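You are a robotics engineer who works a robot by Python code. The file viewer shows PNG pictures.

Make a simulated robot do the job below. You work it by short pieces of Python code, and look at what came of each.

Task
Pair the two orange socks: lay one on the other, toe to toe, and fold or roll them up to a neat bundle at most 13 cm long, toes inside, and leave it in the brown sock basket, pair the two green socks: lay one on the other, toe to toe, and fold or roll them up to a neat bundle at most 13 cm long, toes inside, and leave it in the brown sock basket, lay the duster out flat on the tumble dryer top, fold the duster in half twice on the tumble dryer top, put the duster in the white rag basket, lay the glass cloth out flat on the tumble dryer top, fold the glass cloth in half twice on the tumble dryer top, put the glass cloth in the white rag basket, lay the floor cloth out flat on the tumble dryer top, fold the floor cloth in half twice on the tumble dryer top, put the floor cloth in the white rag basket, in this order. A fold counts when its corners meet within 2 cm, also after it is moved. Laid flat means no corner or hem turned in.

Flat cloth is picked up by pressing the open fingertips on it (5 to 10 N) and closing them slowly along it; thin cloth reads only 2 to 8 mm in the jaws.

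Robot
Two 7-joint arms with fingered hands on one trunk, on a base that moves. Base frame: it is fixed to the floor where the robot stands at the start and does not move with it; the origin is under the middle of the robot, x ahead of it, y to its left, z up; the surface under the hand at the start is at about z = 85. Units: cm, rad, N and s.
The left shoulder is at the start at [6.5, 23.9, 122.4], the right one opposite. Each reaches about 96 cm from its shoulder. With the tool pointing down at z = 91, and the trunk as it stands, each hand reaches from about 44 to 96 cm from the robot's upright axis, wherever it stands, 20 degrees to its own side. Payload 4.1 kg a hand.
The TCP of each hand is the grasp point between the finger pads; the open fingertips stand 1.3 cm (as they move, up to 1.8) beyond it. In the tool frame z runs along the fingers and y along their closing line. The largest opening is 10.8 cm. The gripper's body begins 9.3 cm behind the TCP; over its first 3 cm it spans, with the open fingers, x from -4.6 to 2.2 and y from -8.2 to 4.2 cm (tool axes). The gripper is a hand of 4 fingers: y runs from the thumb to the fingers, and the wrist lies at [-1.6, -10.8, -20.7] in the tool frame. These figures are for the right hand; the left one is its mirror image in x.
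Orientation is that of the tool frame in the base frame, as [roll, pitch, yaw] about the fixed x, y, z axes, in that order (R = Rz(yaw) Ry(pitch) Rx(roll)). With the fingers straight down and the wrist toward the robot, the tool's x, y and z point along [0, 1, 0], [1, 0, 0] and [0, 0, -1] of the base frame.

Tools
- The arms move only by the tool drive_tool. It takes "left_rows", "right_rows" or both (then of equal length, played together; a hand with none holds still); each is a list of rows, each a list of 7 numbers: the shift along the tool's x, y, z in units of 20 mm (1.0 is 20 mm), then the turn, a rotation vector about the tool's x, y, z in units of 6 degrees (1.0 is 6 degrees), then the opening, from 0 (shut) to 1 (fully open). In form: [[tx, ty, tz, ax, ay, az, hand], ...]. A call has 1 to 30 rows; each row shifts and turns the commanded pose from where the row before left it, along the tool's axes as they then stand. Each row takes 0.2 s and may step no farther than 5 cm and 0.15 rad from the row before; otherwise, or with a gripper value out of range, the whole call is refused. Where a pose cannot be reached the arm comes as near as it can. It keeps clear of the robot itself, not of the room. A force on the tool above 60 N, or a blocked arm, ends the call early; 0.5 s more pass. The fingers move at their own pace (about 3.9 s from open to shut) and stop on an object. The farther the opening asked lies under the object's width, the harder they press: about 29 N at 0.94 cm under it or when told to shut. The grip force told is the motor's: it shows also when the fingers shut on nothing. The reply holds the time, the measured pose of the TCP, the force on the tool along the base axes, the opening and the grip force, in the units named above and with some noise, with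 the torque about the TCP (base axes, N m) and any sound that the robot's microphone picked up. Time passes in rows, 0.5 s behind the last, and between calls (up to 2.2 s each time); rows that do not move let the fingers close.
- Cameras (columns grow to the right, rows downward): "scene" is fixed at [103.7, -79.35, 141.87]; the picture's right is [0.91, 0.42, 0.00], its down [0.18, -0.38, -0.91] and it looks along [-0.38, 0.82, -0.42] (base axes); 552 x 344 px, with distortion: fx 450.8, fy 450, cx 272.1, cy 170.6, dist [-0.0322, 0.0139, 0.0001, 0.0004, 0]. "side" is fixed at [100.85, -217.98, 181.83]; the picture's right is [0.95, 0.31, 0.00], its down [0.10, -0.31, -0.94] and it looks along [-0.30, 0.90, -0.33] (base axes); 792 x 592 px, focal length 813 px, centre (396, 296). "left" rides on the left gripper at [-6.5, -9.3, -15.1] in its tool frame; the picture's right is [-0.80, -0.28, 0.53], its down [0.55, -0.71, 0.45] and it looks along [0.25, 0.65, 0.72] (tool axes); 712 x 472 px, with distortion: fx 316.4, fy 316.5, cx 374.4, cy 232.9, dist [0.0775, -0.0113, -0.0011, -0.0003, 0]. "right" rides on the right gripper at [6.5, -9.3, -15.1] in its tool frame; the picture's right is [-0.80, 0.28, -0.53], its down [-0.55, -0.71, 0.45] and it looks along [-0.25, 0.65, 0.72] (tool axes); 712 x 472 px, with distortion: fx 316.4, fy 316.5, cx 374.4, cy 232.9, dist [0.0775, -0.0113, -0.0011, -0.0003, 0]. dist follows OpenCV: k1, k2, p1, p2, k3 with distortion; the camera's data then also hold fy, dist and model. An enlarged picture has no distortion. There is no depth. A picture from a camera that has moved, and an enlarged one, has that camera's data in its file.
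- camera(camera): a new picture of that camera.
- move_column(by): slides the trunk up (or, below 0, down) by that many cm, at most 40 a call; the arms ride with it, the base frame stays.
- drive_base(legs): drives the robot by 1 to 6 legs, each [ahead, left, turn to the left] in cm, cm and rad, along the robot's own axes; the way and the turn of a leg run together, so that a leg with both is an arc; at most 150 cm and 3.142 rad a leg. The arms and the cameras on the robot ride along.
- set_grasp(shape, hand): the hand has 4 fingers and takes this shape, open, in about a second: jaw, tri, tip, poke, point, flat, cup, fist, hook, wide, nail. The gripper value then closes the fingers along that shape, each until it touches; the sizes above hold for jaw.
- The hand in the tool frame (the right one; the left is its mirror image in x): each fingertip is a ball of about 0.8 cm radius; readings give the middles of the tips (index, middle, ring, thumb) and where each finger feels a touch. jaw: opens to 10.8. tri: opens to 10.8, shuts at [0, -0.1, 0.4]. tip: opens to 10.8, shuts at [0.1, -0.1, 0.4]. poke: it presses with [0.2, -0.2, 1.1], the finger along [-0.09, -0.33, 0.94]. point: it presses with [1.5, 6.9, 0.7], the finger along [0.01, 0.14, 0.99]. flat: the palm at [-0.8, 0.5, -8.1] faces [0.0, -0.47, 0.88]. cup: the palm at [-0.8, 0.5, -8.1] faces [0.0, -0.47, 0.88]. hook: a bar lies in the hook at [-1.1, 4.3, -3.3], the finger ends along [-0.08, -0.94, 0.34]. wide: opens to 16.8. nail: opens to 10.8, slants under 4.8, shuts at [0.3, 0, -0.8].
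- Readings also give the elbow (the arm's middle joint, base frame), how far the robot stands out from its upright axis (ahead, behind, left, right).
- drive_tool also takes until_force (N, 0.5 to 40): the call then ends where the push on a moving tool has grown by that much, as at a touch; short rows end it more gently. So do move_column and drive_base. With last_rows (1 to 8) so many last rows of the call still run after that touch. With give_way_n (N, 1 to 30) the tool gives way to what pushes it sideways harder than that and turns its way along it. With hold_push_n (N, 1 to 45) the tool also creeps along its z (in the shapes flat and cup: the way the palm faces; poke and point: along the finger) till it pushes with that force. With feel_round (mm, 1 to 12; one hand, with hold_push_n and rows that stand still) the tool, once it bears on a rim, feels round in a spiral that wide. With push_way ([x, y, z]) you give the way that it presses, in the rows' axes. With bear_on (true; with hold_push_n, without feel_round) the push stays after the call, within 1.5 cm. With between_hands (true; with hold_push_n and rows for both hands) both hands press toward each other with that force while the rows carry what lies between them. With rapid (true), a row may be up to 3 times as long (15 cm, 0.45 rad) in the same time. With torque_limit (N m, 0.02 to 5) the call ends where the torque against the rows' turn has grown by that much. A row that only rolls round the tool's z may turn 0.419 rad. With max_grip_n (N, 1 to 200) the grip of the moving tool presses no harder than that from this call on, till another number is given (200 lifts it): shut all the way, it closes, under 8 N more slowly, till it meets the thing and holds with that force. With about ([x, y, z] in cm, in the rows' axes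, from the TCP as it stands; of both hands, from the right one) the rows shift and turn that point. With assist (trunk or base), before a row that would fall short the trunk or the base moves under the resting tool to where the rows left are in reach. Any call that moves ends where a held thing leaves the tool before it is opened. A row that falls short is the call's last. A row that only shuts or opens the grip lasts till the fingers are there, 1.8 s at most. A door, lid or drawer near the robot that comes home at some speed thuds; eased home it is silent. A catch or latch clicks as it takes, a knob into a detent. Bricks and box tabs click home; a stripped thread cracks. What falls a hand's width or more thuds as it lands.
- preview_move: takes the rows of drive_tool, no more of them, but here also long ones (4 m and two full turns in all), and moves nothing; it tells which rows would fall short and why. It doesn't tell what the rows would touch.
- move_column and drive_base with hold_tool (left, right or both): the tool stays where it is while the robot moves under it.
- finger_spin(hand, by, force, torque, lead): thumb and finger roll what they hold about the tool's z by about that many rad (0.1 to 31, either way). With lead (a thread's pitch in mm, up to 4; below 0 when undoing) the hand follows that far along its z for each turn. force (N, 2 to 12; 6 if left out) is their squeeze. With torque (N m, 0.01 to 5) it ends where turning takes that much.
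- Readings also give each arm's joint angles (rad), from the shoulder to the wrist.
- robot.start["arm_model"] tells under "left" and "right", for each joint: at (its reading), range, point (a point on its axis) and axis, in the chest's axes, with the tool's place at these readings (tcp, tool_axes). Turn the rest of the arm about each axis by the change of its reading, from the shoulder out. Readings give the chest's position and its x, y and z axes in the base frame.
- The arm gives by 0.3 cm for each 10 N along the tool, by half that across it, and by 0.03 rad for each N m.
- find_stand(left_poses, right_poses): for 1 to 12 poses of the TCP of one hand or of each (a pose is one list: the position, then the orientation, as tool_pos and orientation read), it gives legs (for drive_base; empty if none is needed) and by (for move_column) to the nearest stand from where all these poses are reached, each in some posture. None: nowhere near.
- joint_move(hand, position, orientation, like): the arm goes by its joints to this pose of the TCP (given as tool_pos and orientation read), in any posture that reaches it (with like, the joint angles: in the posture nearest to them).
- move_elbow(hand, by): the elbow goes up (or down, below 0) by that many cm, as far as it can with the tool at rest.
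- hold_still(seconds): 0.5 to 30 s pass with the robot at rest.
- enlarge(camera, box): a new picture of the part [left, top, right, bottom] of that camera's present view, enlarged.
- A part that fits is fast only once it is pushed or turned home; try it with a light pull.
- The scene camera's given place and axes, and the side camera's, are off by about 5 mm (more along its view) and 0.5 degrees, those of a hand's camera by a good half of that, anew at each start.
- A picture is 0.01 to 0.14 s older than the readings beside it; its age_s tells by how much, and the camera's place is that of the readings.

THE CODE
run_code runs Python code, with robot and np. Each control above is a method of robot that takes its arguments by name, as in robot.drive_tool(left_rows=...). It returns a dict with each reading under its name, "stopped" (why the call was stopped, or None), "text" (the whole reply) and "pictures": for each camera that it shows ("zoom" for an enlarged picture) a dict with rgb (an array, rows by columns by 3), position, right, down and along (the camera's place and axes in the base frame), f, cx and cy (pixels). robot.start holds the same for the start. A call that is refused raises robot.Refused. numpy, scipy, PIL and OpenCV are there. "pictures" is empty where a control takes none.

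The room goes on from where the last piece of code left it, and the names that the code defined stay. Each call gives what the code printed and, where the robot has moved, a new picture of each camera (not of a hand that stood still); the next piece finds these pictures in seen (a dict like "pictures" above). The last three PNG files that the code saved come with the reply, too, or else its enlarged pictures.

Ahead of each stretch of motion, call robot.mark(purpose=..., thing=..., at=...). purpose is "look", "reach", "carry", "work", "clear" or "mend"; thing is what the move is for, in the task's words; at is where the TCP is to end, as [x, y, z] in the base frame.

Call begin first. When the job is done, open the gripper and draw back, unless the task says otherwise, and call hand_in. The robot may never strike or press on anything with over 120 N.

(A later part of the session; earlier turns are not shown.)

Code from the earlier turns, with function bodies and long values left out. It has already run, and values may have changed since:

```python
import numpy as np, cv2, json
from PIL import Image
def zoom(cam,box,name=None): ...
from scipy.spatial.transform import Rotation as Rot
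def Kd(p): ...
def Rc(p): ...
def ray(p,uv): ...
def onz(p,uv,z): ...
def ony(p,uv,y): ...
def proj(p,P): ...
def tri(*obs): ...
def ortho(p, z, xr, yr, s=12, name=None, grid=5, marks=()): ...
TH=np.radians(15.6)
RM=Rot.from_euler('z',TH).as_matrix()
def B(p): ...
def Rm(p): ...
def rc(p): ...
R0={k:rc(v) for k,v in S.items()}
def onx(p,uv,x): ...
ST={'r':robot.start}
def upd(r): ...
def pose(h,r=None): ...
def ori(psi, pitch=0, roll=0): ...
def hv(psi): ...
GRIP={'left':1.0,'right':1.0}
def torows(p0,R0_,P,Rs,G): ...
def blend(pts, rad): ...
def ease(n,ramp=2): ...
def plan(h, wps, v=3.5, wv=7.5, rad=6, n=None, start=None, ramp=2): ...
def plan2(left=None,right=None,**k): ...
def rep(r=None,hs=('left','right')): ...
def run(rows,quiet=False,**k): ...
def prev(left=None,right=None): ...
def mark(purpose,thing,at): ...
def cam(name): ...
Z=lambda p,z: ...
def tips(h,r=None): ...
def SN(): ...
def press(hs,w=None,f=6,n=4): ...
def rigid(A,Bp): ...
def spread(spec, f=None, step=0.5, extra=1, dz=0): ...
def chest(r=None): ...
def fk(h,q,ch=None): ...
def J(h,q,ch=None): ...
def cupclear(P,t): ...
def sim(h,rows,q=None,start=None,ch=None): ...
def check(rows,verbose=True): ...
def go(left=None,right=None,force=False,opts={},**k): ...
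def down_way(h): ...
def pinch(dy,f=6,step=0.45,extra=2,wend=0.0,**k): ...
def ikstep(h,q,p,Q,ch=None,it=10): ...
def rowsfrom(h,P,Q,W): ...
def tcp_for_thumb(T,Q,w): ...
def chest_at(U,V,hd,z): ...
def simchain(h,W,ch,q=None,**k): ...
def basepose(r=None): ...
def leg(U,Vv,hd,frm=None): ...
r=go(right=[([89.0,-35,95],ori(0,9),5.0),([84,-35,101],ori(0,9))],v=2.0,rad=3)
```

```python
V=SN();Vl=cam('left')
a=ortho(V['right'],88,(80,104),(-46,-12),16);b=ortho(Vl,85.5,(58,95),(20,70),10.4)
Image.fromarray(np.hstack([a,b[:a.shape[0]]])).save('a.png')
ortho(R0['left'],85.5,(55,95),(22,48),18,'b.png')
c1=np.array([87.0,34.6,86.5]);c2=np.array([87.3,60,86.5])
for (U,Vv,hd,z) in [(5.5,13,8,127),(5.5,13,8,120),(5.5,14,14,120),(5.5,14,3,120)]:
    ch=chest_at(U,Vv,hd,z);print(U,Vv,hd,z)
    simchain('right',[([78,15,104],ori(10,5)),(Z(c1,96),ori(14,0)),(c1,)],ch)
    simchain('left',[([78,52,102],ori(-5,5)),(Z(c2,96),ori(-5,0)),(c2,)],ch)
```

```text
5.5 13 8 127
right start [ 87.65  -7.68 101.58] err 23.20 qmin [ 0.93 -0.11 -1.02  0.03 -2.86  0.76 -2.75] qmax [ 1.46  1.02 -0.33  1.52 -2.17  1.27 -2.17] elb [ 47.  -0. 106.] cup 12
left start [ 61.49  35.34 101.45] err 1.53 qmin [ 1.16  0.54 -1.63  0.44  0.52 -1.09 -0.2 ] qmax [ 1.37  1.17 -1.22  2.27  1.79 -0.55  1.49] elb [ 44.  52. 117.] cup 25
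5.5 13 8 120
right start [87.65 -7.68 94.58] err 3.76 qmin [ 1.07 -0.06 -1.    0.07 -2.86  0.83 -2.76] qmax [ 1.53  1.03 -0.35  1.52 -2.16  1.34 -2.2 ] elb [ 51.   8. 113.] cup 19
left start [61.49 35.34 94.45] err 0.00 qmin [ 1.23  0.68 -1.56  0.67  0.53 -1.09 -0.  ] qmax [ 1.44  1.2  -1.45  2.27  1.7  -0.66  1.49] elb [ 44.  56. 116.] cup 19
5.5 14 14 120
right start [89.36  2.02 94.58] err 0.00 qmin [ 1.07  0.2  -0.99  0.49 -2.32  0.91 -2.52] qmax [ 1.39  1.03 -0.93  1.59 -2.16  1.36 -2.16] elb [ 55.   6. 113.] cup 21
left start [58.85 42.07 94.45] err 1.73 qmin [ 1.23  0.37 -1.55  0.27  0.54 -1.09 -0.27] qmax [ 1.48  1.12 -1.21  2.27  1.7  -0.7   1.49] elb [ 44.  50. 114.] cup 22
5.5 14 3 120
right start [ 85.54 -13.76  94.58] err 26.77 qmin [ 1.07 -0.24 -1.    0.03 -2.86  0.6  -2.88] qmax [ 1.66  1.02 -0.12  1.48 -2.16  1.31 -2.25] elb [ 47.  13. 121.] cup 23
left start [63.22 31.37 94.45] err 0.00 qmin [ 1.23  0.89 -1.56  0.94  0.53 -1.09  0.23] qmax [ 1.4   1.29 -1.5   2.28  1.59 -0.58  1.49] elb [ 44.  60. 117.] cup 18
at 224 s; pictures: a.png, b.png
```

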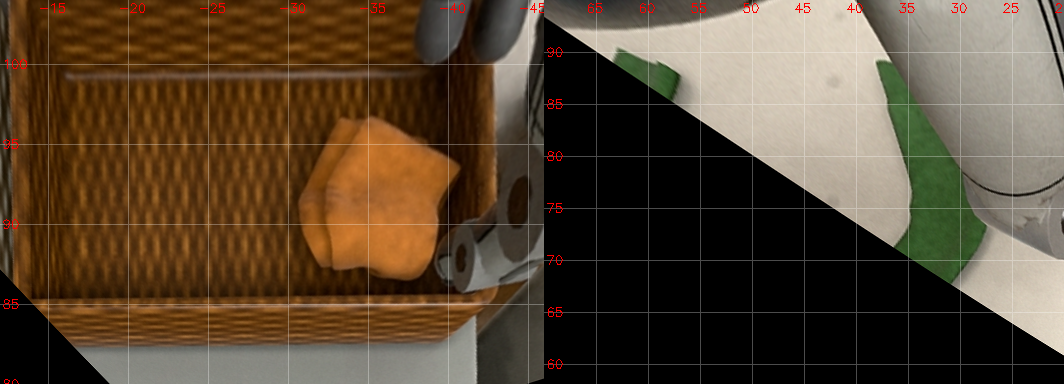

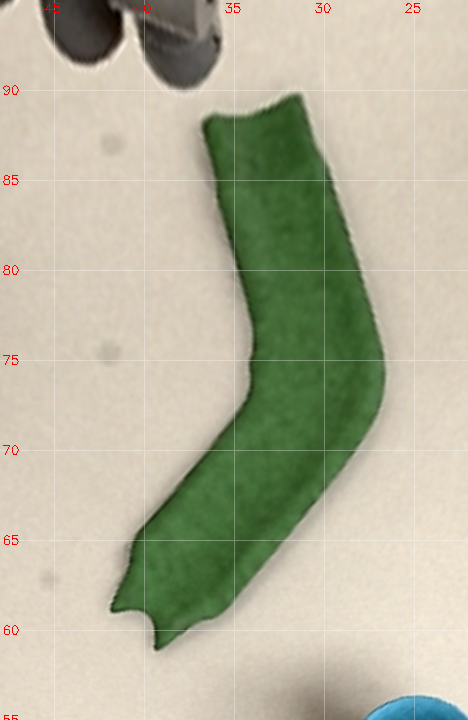

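```python
ch=chest()
g1=np.array([62.6,38.4,86.4]); g2=np.array([63.6,57.3,86.4])
W1=[([63,26,101],ori(-35,4)),(Z(g1,95),ori(-50,4)),(g1,),(Z(g1,92),),([72,32,104],ori(-60,4)),([70,15,114],ori(-85,4)),([69,-22,114],ori(-120,4)),([66,-23,109],),([54,-23,99],ori(-125,-5)),([41.5,-26,87],ori(-125,-15))]
o=simchain('left',W1,ch); print('cupb',min(np.hypot(max(66-x[1][5,0],0),max(145.5-x[1][5,2],0)) for x in o), o[-1][0])
W2=[([42,-26,96],ori(-110,0)),([55,10,102],ori(-30,0)),(Z(g2,97),ori(30,4)),(g2,),(Z(g2,92),),([72,55,104],ori(20,4)),([68,30,115],ori(10,10)),([69,-22,114],ori(15,10)),([54,-23,99],ori(20,20)),([41.5,-26,87],ori(20,30))]
o2=simchain('left',W2,ch,q=o[-1][0]); print('cupb',min(np.hypot(max(66-x[1][5,0],0),max(145.5-x[1][5,2],0)) for x in o2), o2[-1][0])
for x in o[::6]+o2[::6]: print(x[2].round(0),x[1][3].round(0),x[1][5].round(0),x[0],round(x[3],2))
```

```text
left start [ 63.92  11.08 101.18] err 0.00 qmin [ 1.17 -0.09 -2.02  0.91  0.51 -1.29 -1.15] qmax [ 1.96  1.55 -1.31  2.3   2.37 -0.22  1.47] elb [ 46.  -0. 136.] cup 20
cupb 11.602344654595527 [ 1.96 -0.09 -2.02  1.72  1.92 -0.31 -0.3 ]
left start [ 41.5 -26.   87. ] err 17.91 qmin [ 1.57 -0.4  -2.57  1.38  0.95 -2.01 -0.68] qmax [ 2.71  1.49 -1.97  2.39  2.86  0.68  2.96] elb [ 42.  -5. 120.] cup 17
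cupb 6.740737206768315 [ 1.57 -0.4  -2.01  1.67  0.95 -2.01  2.89]
[ 64.  12. 101.] [ 40.  49. 127.] [ 52.  17. 121.] [ 1.21  1.15 -1.52  2.3   0.51 -1.06  1.47] 0.0
[63. 31. 98.] [ 29.  55. 136.] [ 55.  41. 118.] [ 1.39  1.55 -1.87  2.11  1.21 -0.26  0.34] 0.0
[65. 37. 94.] [ 31.  54. 134.] [ 58.  48. 114.] [ 1.32  1.48 -1.74  1.8   2.26 -0.42 -0.84] 0.0
[ 71.  25. 108.] [ 38.  49. 138.] [ 69.  37. 128.] [ 1.55  1.29 -1.58  1.66  2.32 -0.8  -0.85] 0.0
[ 70.   6. 114.] [ 46.  39. 139.] [ 72.  18. 134.] [ 1.68  0.97 -1.47  1.6   2.37 -0.97 -0.88] 0.0
[ 69. -15. 114.] [ 52.  20. 136.] [ 76.  -4. 134.] [ 1.73  0.45 -1.36  1.16  2.37 -1.17 -1.04] 0.0
[ 59. -23. 103.] [ 52.  15. 134.] [ 66. -15. 124.] [ 1.71  0.29 -1.51  1.39  2.26 -0.93 -0.96] 0.0
[ 44. -25.  89.] [ 48.   3. 136.] [ 49. -22. 112.] [ 1.9   0.01 -1.94  1.71  1.96 -0.4  -0.43] 0.0
[ 42. -26.  88.] [ 46.   0. 137.] [ 46. -22. 111.] [ 1.98 -0.07 -2.02  1.75  1.92 -0.26 -0.27] 0.0
[ 46. -16.  98.] [ 40.   1. 151.] [ 47.  -5. 118.] [ 2.39  0.06 -2.33  2.18  2.44  0.5  -0.14] 0.0
[ 53.   3. 101.] [ 43.  14. 155.] [ 47.  13. 122.] [ 2.36  0.41 -2.57  2.37  2.86  0.58 -0.23] 1.58
[59. 25. 97.] [ 38.  45. 146.] [ 46.  34. 115.] [ 1.97  1.22 -2.57  2.26  2.86  0.53 -0.66] 8.99
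[62. 46. 94.] [ 31.  53. 141.] [ 47.  50. 112.] [ 1.83  1.48 -2.57  1.94  2.86  0.39 -0.58] 9.42
[64. 59. 87.] [ 36.  51. 136.] [ 50.  58. 106.] [ 1.57  1.31 -2.57  1.56  2.86  0.33 -0.25] 6.09
[ 74.  54. 103.] [ 36.  49. 143.] [ 60.  57. 121.] [ 1.9   1.32 -2.57  1.43  2.86 -0.1  -0.34] 9.23
[ 73.  35. 109.] [ 33.  47. 148.] [ 56.  43. 124.] [ 2.13  1.33 -2.57  1.91  2.86  0.24 -0.4 ] 14.82
[ 74.  11. 114.] [ 41.  27. 156.] [ 65.  21. 133.] [ 2.33  0.75 -2.57  1.79  2.86 -0.06  0.26] 17.91
[ 69. -10. 114.] [ 37.   4. 157.] [ 55. -12. 133.] [ 2.54  0.18 -2.44  1.93  1.38 -0.64  2.45] 0.0
[ 61. -23. 106.] [ 32.  -8. 150.] [ 46. -26. 123.] [ 2.59 -0.21 -2.27  1.75  1.63 -0.82  2.6 ] 0.0
[ 46. -25.  92.] [ 40.  -9. 130.] [ 28. -30. 106.] [ 1.93 -0.4  -1.99  1.71  1.23 -1.76  2.94] 0.0
at 224 s; pictures: none, as the robot has not moved
```

```python
mark('reach','green socks',Z(g1,92))
r=go(left=[([63.3,27,101],ori(-35,4),5.0),(Z(g1,97),ori(-48,4)),(Z(g1,91.5),ori(-48,4))],right=[([72,-42,104],ori(10,10)),([56,-50,104],ori(20,14))],v=3,rad=5)
V=SN()
ortho(V['left'],85.5,(50,80),(22,52),20,'a.png',marks=tips('left'));
```

```text
chk left n 13 cup 21 cupboard 28 top 23 margin 0.22(j4) err 0.00 elb [ 30.  55. 134.] q [ 1.28  1.51 -1.8   1.86  2.18 -0.29 -0.76]
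 chk right n 13 cup 67 cupboard 24 top 31 margin 0.00(j7) err 3.30 elb [ 15. -64. 139.] q [ 1.09  1.93 -1.58  2.   -1.64  0.11 -3.  ]
PREVIEW right hand would fall short: row 10, 11, 12 (row 10: joint 7 at its end (1 is at the shoulder); short by 2.9 cm and 0.035 rad; another posture of the arm reaches the last pose; with assist the robot looks for a place from which the rows are in reach)
left fingertips at the last pose, as now bent (base frame): [[51.2, 52.0, 91.3], [52.3, 53.5, 91.3], [53.2, 55.1, 91.7], [48.2, 55.0, 91.1]]
right fingertips at the last pose, as now bent (base frame): [[69.5, -30.4, 104.4], [70.7, -32.0, 104.3], [71.6, -33.5, 104.8], [65.0, -35.1, 102.9]]
NOT MOVED
at 224 s; pictures: scene, side, a.png
```

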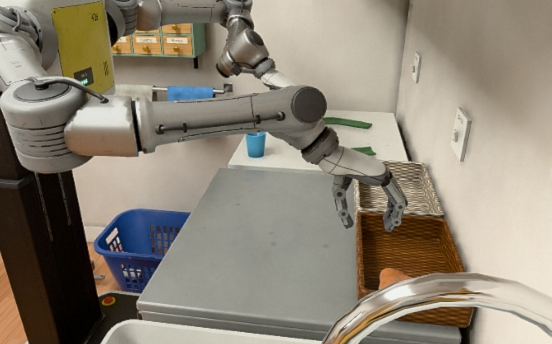

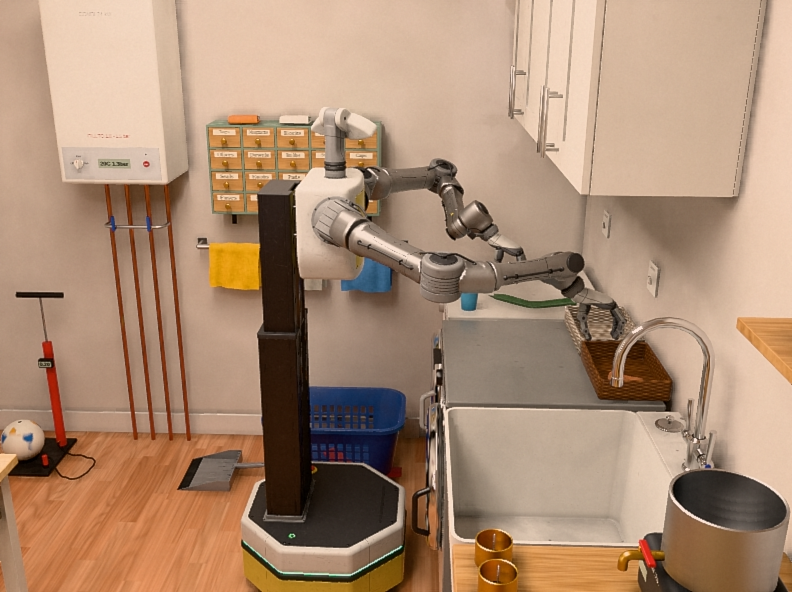

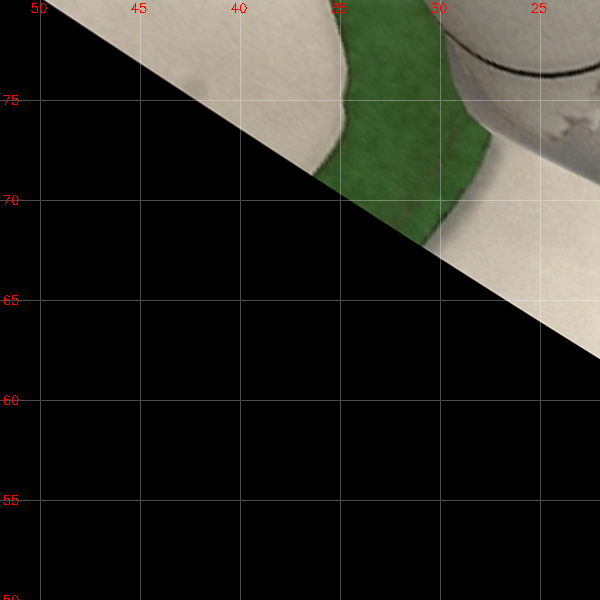

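```python
mark('reach','green socks',Z(g1,92))
r=go(left=[([63.3,27,101],ori(-35,4),5.0),(Z(g1,97),ori(-48,4)),(Z(g1,91.5),ori(-48,4))],right=[([75,-40,103],ori(6,12)),([63,-45,104],ori(12,20))],v=3,rad=5)
def basepose6(p,R): return [float(x) for x in B(p)],[float(x) for x in Rot.from_matrix(RM@R).as_euler('xyz')]
q=np.array(ST['r']['right_joint angles']); qf=q+np.array([0,0,0,0,np.pi,-2*q[5],np.pi])
qf,e=ikstep('right',qf,np.array([56,-50,104.]),ori(18,12),it=40); print(qf,e)
for t in np.linspace(0,1,7): P,A,tc,R=fk('right',q+(qf-q)*t); print(tc,R[:,2])
ortho(cam('left'),85.5,(50,80),(22,52),20,'a.png',marks=tips('left'));
```

```text
chk left n 13 cup 21 cupboard 28 top 23 margin 0.22(j4) err 0.00 elb [ 30.  55. 134.] q [ 1.28  1.51 -1.8   1.86  2.18 -0.29 -0.76]
 chk right n 13 cup 67 cupboard 25 top 31 margin 0.42(j7) err 0.00 elb [ 19. -65. 133.] q [ 0.58  1.72 -0.84  1.94 -2.06  0.31 -2.49]
left p [62.59 38.49 91.49] psi -47.9 z [ 0.05 -0.06 -1.  ] w 4.94 gf 0.2 F [-1.37 -0.45  2.2 ] elb [ 29.  55. 133.] q [ 1.24  1.51 -1.74  1.86  2.15 -0.31 -0.75]
right p [ 63.03 -44.99 104.09] psi 12.1 z [ 0.34  0.07 -0.94] w 4.96 gf 0.1 F [ 1.09 -0.93 -0.4 ] elb [ 19. -64. 133.] q [ 0.56  1.72 -0.82  1.93 -2.04  0.31 -2.52]
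[ 0.42  1.93 -1.07  2.08 -0.07 -0.02  1.7 ] 0.0002772484124339935
[ 62.67 -45.22 104.16] [ 0.34  0.08 -0.94]
[ 60.9  -40.23 106.7 ] [ 0.28  0.66 -0.7 ]
[ 61.79 -39.88 110.26] [ 0.57  0.79 -0.21]
[ 62.86 -43.59 111.15] [0.92 0.39 0.  ]
[ 61.71 -47.94 108.78] [ 0.95 -0.15 -0.27]
[ 58.6  -49.97 105.56] [ 0.59 -0.3  -0.75]
[ 56. -50. 104.] [ 0.2   0.06 -0.98]
at 227 s; pictures: scene, right, left, side, a.png
```

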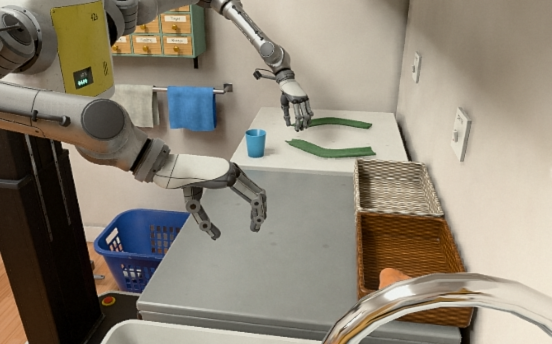

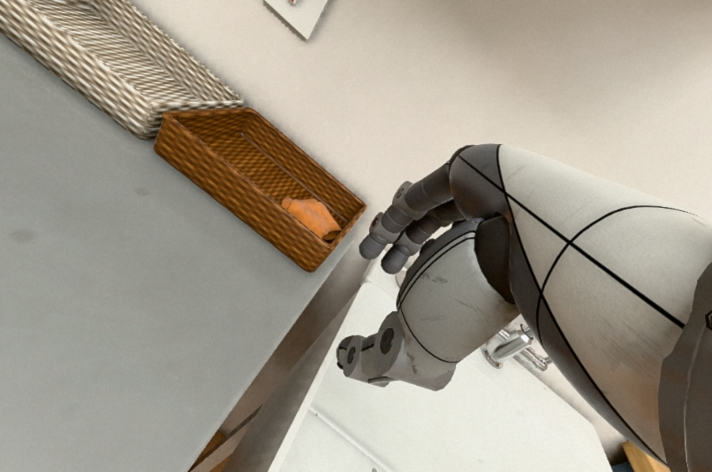

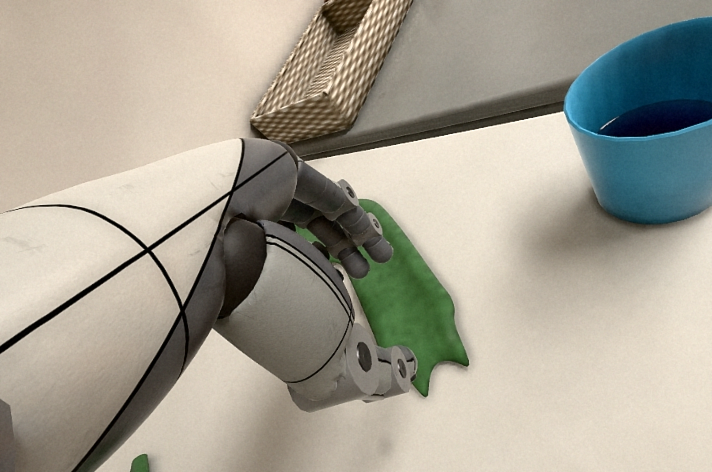

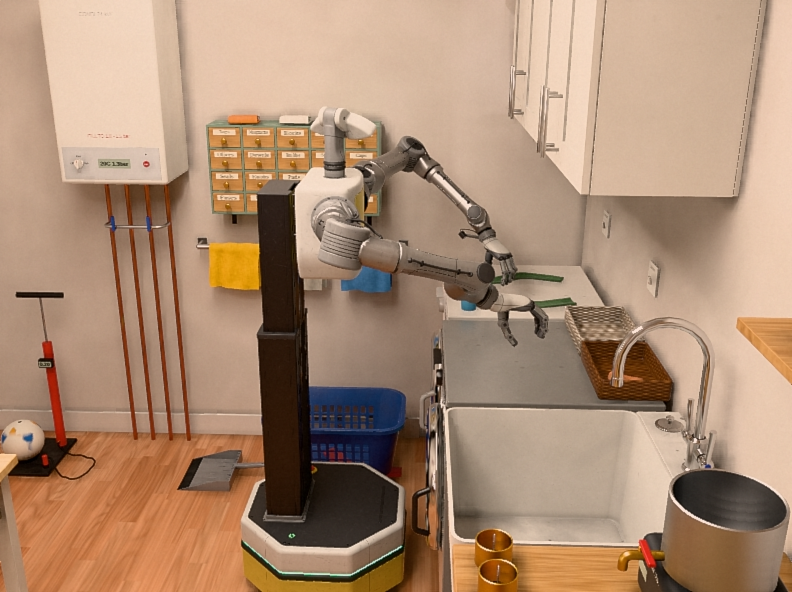

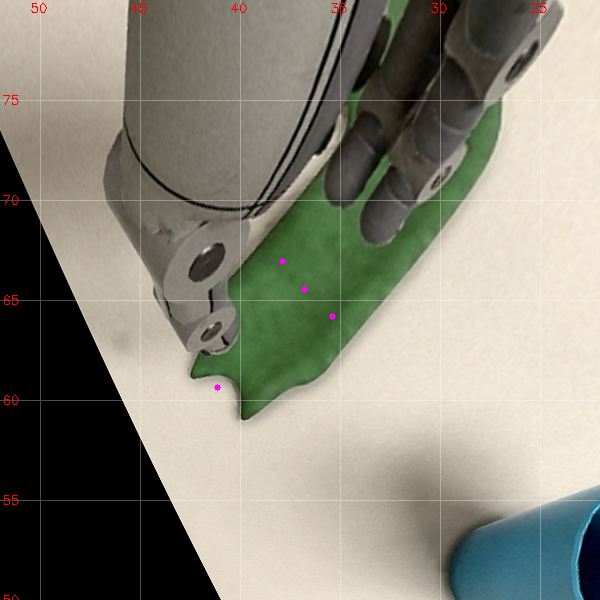

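```python
tp=np.array([55,-49,104.]);tR=ori(25,8)
qf,e=ikstep('right',[0.8,1.4,-1.2,2.1,0.6,-0.6,1.0],tp,tR,it=60); print(qf,e,fk('right',qf)[0][3])
p6,o6=basepose6(tp,tR)
mark('clear','orange socks',tp)
r=upd(robot.joint_move(hand='right',position=p6,orientation=o6,like=[float(x) for x in qf])); rep(r,['right'])
g1=np.array([62.4,38.55,86.5])
mark('reach','green socks',g1)
r=go(left=[(g1,)],v=1.4)
r=run({'left_rows':[[0,0,0,0,0,0,GRIP['left']]]*4},hold_push_n=6,push_way=down_way('left'))
print(tips('left'))
zoom('left',[290,200,520,420],'a.png')
mark('work','green socks',g1)
r=pinch({'left':0.35},f=6,max_grip_n=15,push_way=down_way('left'))
zoom('left',[290,200,520,420],'b.png');zoom('side',[460,270,560,320],'c.png');
```

```text
[ 0.67  1.94 -1.17  2.26  1.15 -0.21  0.48] 4.0585656150639137e-14 [ 14.08 -63.6  139.32]
right p [ 54.92 -49.   104.04] psi 24.9 z [ 0.12  0.06 -0.99] w 4.96 gf 0.0 F [ 1.98 -1.07 -1.2 ] elb [ 14. -63. 140.] q [ 0.69  1.96 -1.2   2.27  1.18 -0.2   0.46]
 chk left n 6 cup 19 cupboard 33 top 18 margin 0.66(j4) err 0.00 elb [ 31.  55. 130.] q [ 1.12  1.44 -1.7   1.79  2.19 -0.26 -0.84]
left p [62.39 38.56 86.56] psi -48.0 z [ 0.05 -0.05 -1.  ] w 4.96 gf 0.1 F [-0.03  0.63  2.2 ] elb [ 31.  55. 130.] q [ 1.11  1.44 -1.68  1.79  2.17 -0.27 -0.82]
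  > left_touch: [-, -, -, [-0.04, -3.74, 1.29]]
left p [62.4  38.55 86.53] psi -47.9 z [ 0.05 -0.05 -1.  ] w 4.98 gf 0.1 F [-0.26  1.32  5.2 ] elb [ 31.  55. 130.] q [ 1.11  1.44 -1.69  1.79  2.16 -0.27 -0.81]
  > left_touch: [-, -, -, [-0.14, -3.69, 1.2]]
[[64.   35.43 86.43]
 [65.34 36.82 86.37]
 [66.72 37.94 86.78]
 [60.43 41.17 86.04]]
left p [63.61 37.15 86.23] psi -48.0 z [ 0.05 -0.06 -1.  ] w 0.92 gf 15.2 F [-1.77  1.84  6.4 ] elb [ 32.  54. 129.] q [ 1.14  1.4  -1.71  1.77  2.13 -0.24 -0.77]
at 237 s; pictures: scene, right, left, side, a.png, b.png, c.png
```

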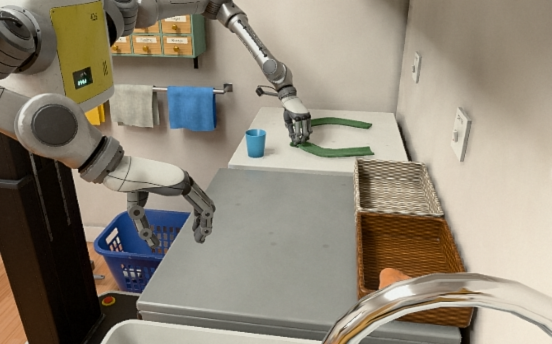

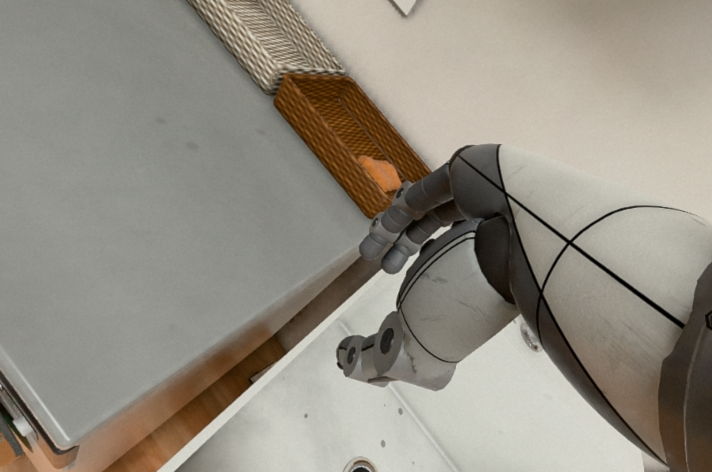

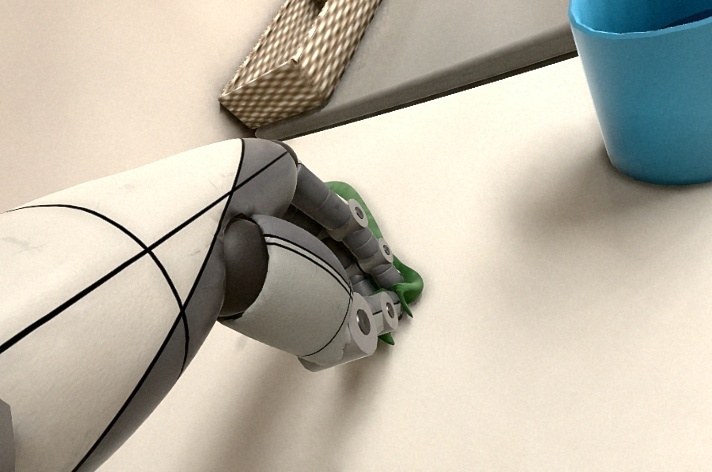

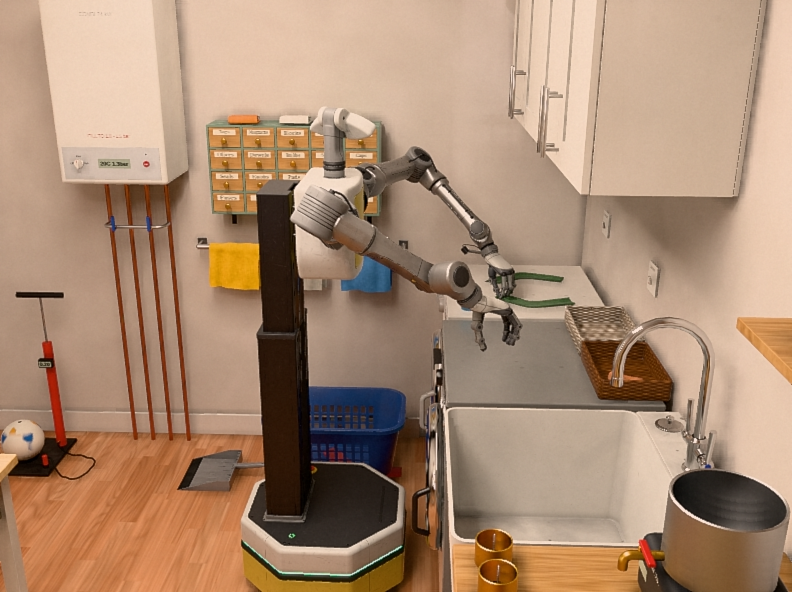

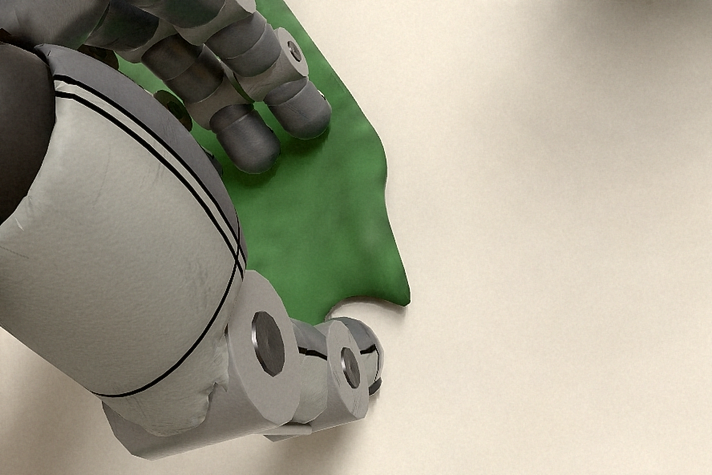

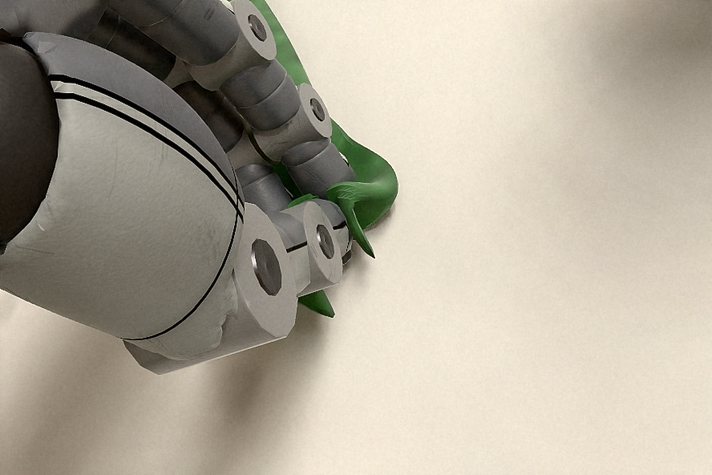

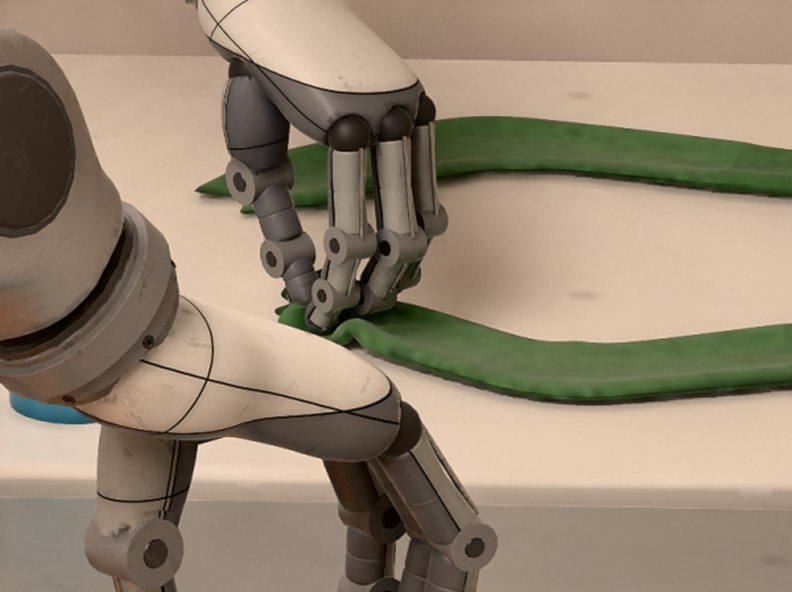

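```python
pl=pose('left')[0]
mark('carry','green socks',[41.5,-26,87])
r=go(left=[(Z(pl,91),),([67,35,97],ori(-53,4))],v=2.0,rad=3)
print(r['left_fingertips'])
zoom('left',[290,200,520,420],'b.png');zoom('scene',[260,70,390,170],'c.png');
```

```text
chk left n 8 cup 18 cupboard 27 top 18 margin 0.67(j4) err 0.00 elb [ 32.  54. 134.] q [ 1.34  1.45 -1.67  1.79  2.17 -0.48 -0.72]
left p [67.06 34.98 96.74] psi -52.7 z [ 0.04 -0.05 -1.  ] w 0.85 gf 14.9 F [-1.28  0.25  0.5 ] elb [ 32.  54. 134.] q [ 1.33  1.45 -1.67  1.79  2.15 -0.48 -0.7 ]
[[-0.76, 0.92, 0.23], [0.92, 0.81, 0.18], [2.76, 0.7, 0.04], [-0.24, -0.42, -0.02]]
at 239 s; pictures: scene, left, side, b.png, c.png
```

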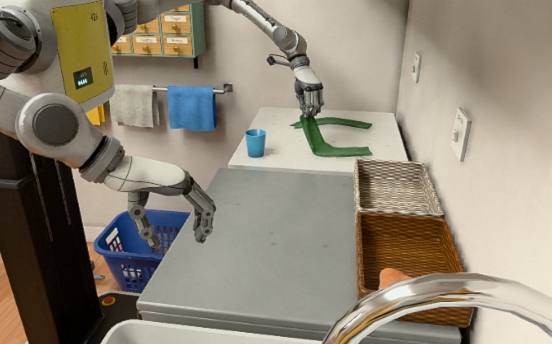

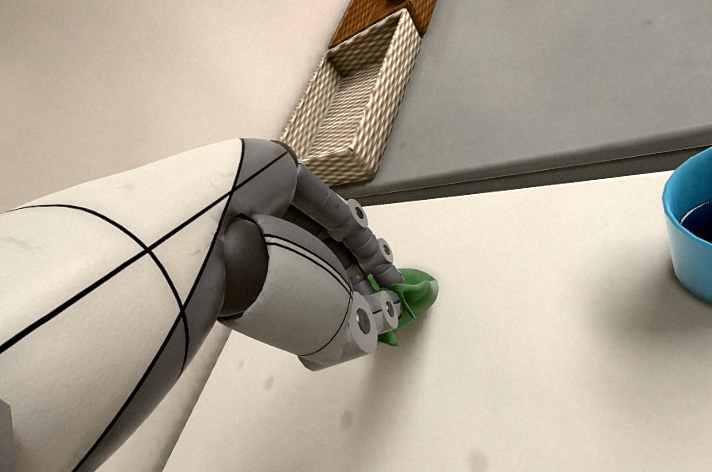

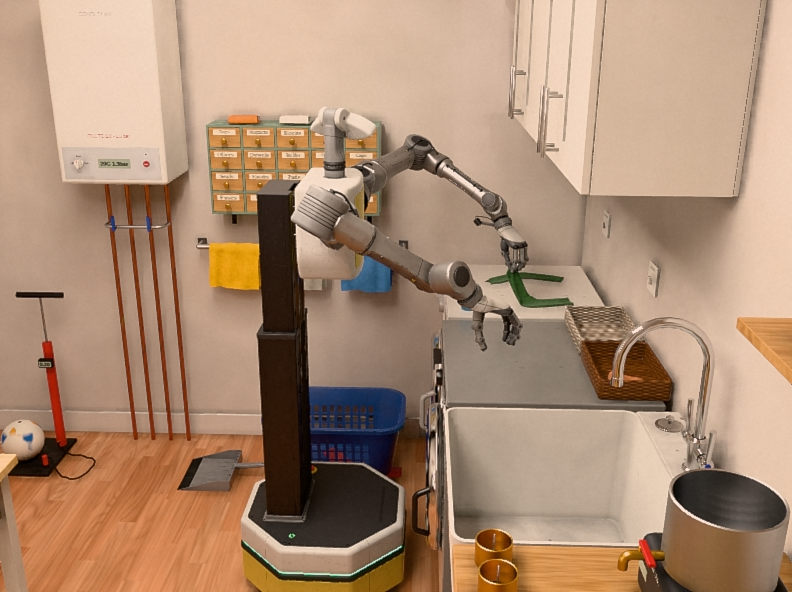

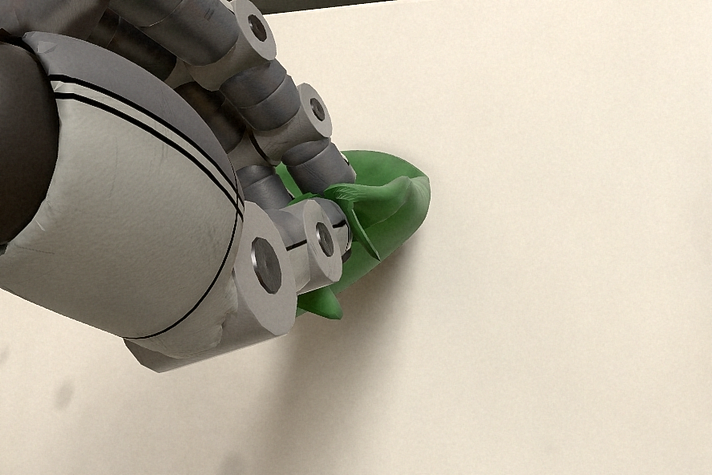

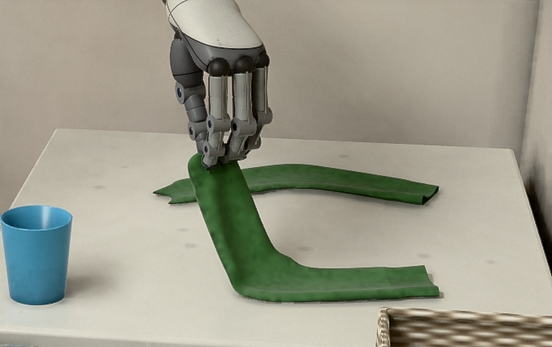

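```python
r=go(left=[([72,32,108],ori(-62,4)),([71,24,116.5],ori(-78,4)),([69,-22,116.5],ori(-120,4))],v=3.2,rad=7)
zd=rc(zoom('side',[470,240,600,390],'b.png'));zs=rc(zoom('scene',[200,60,380,270],'c.png'));zr=rc(zoom('right',[0,0,400,330],'a.png'))
```

```text
chk left n 24 cup 26 cupboard 8 top 29 margin 0.51(j5) err 0.00 elb [ 51.  10. 136.] q [ 1.78  0.2  -1.23  0.8   2.32 -1.38 -1.14]
left p [ 68.8  -22.03 116.35] psi -119.9 z [-0.04 -0.06 -1.  ] w 0.78 gf 15.0 F [-0.47 -1.32  0.5 ] elb [ 51.  12. 136.] q [ 1.78  0.22 -1.24  0.85  2.33 -1.36 -1.12]
at 246 s; pictures: scene, left, side, b.png, c.png, a.png
```

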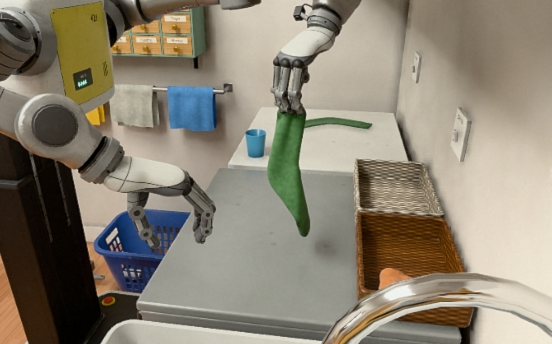

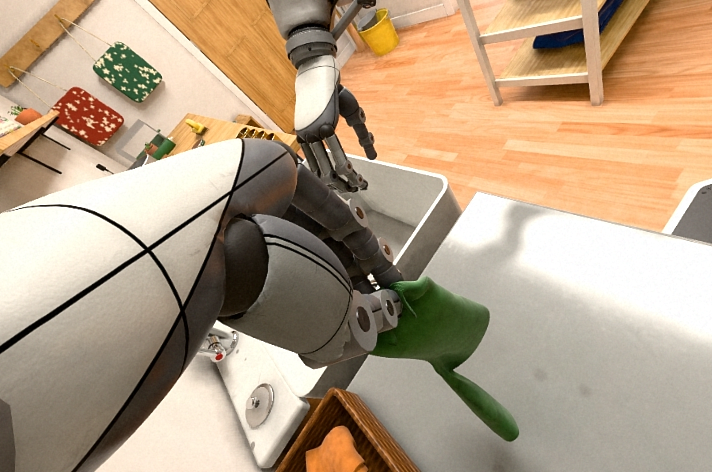

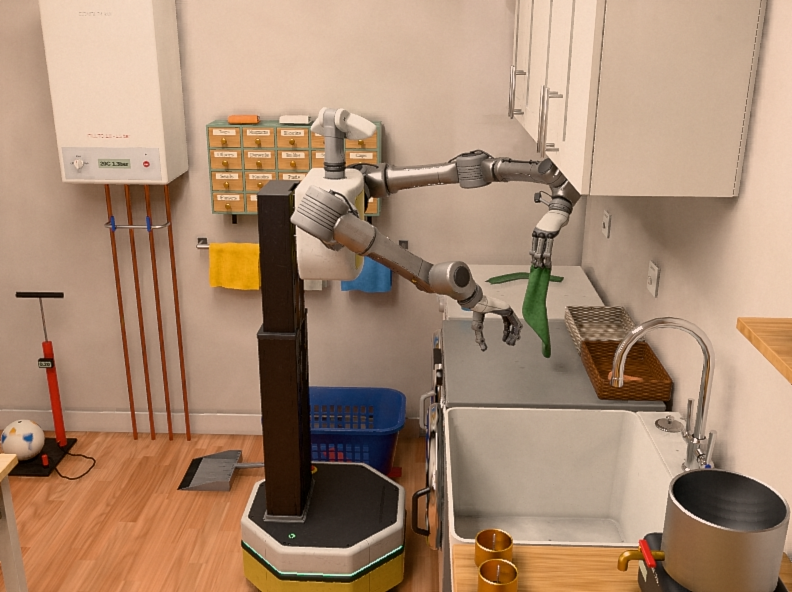

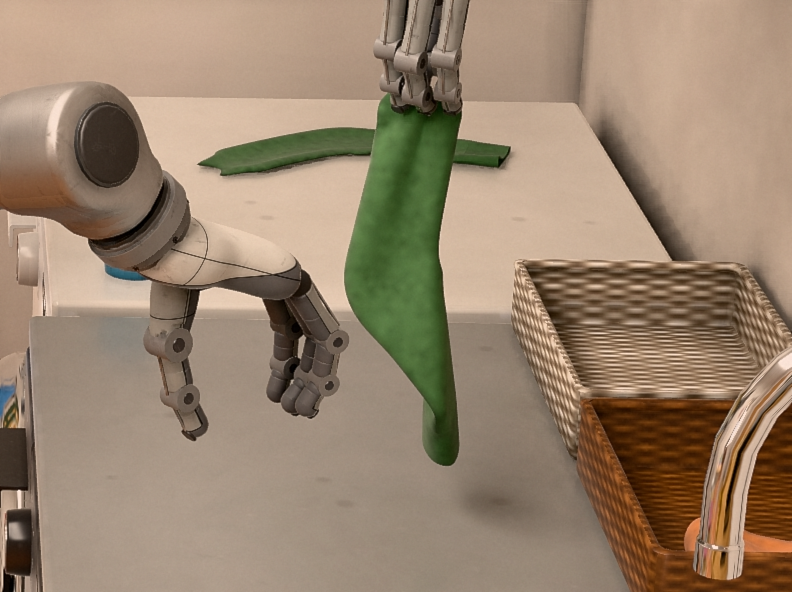

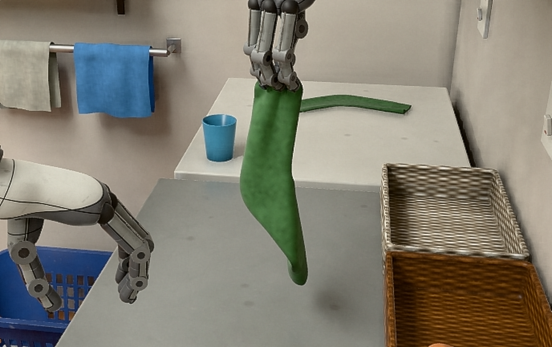

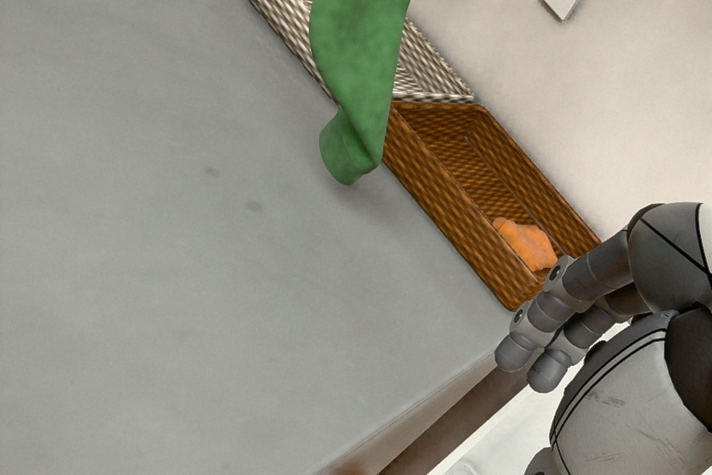

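```python
r=go(left=[([67.5,-22,112],ori(-124,2)),([54,-23,98.3],ori(-130,-5)),([43.3,-25.5,87.8],ori(-134,-15))],v=2.4,rad=3)
zoom('side',[420,300,570,400],'b.png');zs=rc(zoom('scene',[140,180,330,295],'c.png'));Vr=cam('right');Vl=cam('left')
a=ortho(Vr,85.5,(36,76),(-38,-8),16);b=ortho(zs,85.5,(36,76),(-38,-8),16);c=ortho(Vl,85.5,(36,76),(-38,-8),16)
Image.fromarray(np.hstack([a,b,c])).save('a.png')
```

```text
chk left n 19 cup 39 cupboard 10 top 21 margin 0.41(j2) err 0.00 elb [ 49.   4. 131.] q [ 1.77  0.01 -1.85  1.68  1.84 -0.59 -0.52]
left p [ 43.32 -25.38  87.65] psi -134.0 z [ 0.18  0.18 -0.97] w 0.48 gf 15.2 F [-0.42 -0.4   0.3 ] elb [ 49.   5. 131.] q [ 1.77  0.01 -1.86  1.69  1.84 -0.58 -0.53]
at 253 s; pictures: scene, left, side, b.png, c.png, a.png
```

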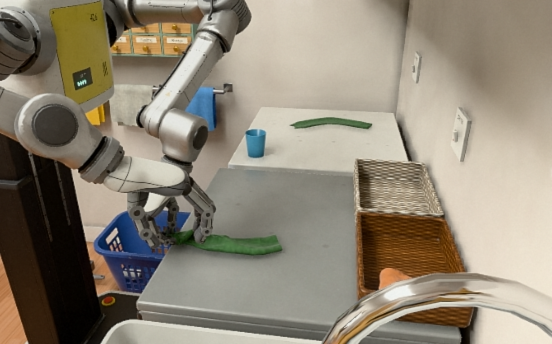

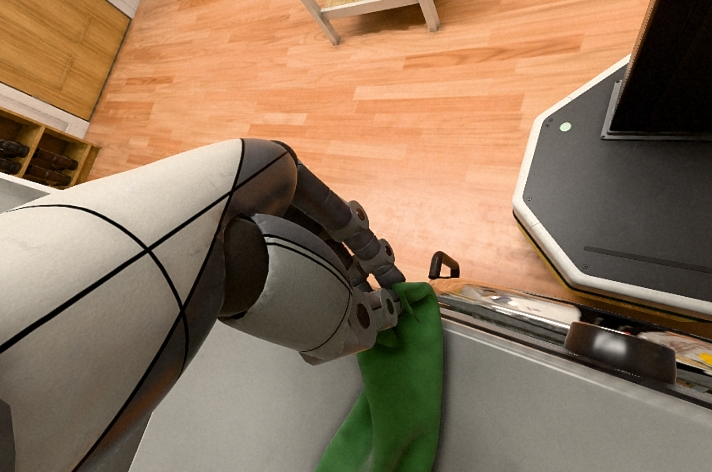

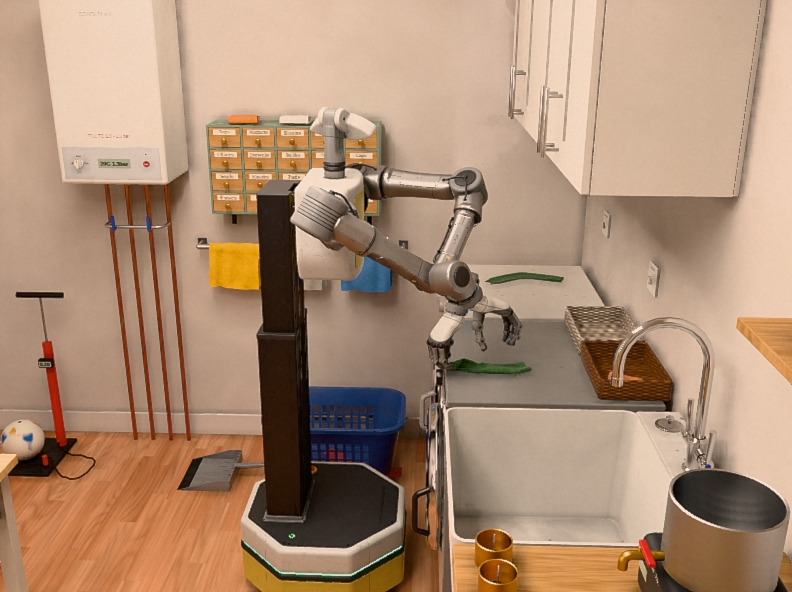

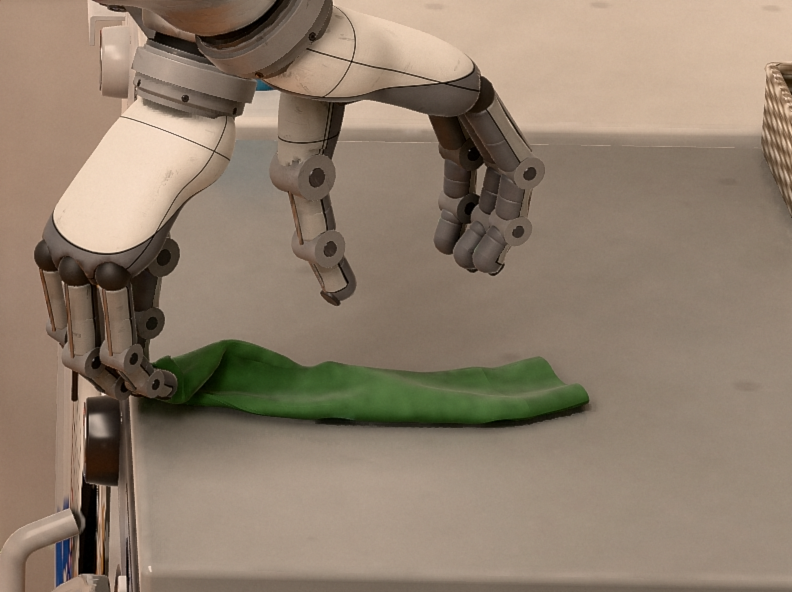

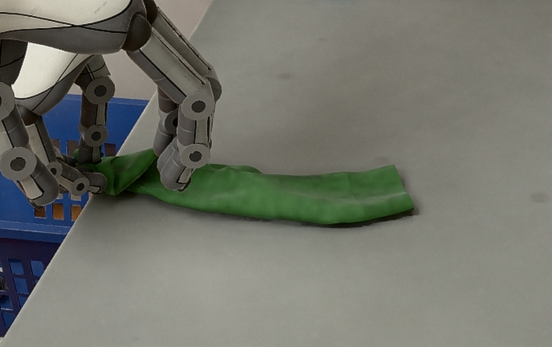

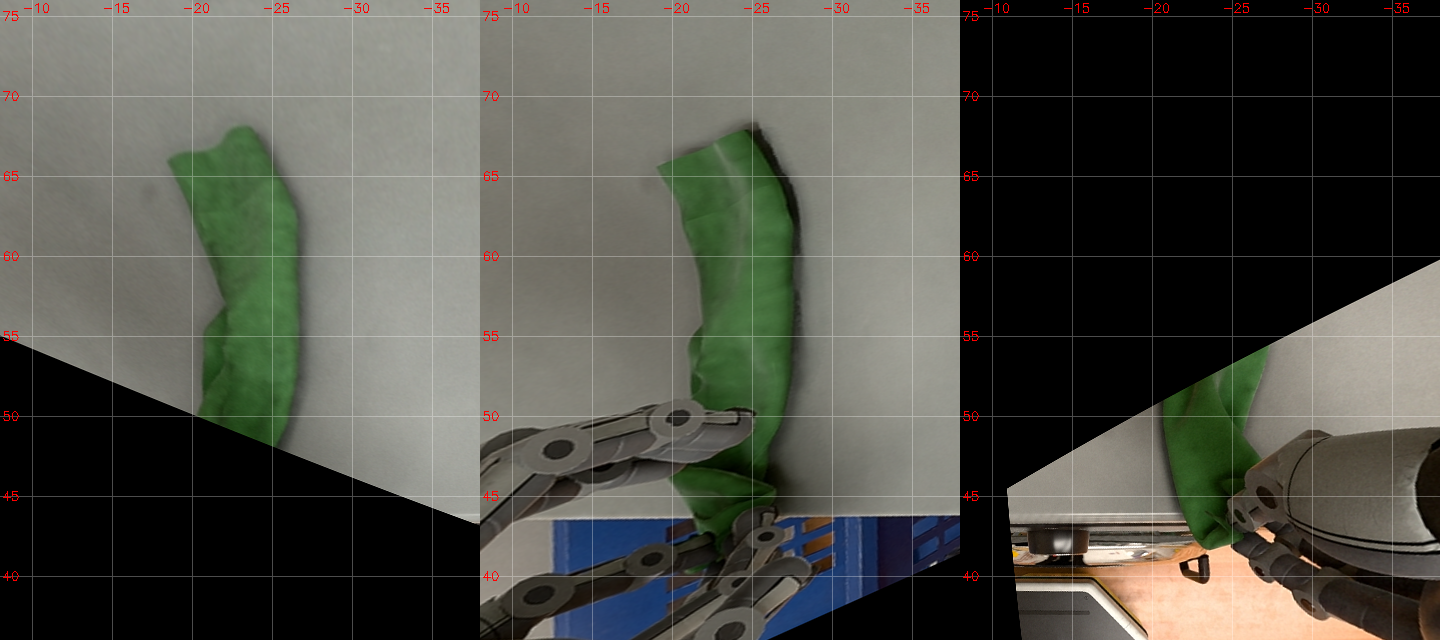

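```python
for rl in (-25,-15):
    W=[([50,-23,98],ori(-134,-20,rl*.4)),([62,-21,113],ori(-135,-22,rl)),([64,-20,116],ori(-135,-22,rl))]
    rows=plan2(left=W,v=3,rad=4); ok=check(rows); t=robot.preview_move(**rows)['text']; print(rl,ok,t[:150])
    if ok and 'every row' in t: break
if ok and 'every row' in t:
    mark('mend','green socks',W[-1][0]); r=run(rows)
zd=rc(zoom('side',[450,240,600,390],'b.png'));zs=rc(zoom('scene',[180,60,380,270],'c.png'));zr=rc(zoom('right',[0,0,400,330],'a.png'))
```

```text
chk left n 14 cup 42 cupboard 9 top 21 margin 0.00(j6) err 3.26 elb [ 45.  -3. 134.] q [ 1.84 -0.18 -0.93  0.41  1.76 -2.01 -1.06]
-25 False left hand would fall short: row 11, 12, 13, 14 (row 11: the arm would meet the robot's body; short by 1.4 cm and 0.017 rad; no clear posture reaches t
 chk left n 14 cup 42 cupboard 7 top 21 margin 0.30(j6) err 0.00 elb [ 47.   2. 139.] q [ 1.95  0.01 -1.44  0.71  2.27 -1.71 -1.11]
-15 False every row is in reach
left fingertips at the last pose, as now bent (base frame): [[65.8, -2.5, 115.5], [67.6, -3.0, 115.3], [69.3, -3.7, 115.2], [67.
at 253 s; pictures: scene, side, b.png, c.png, a.png
```

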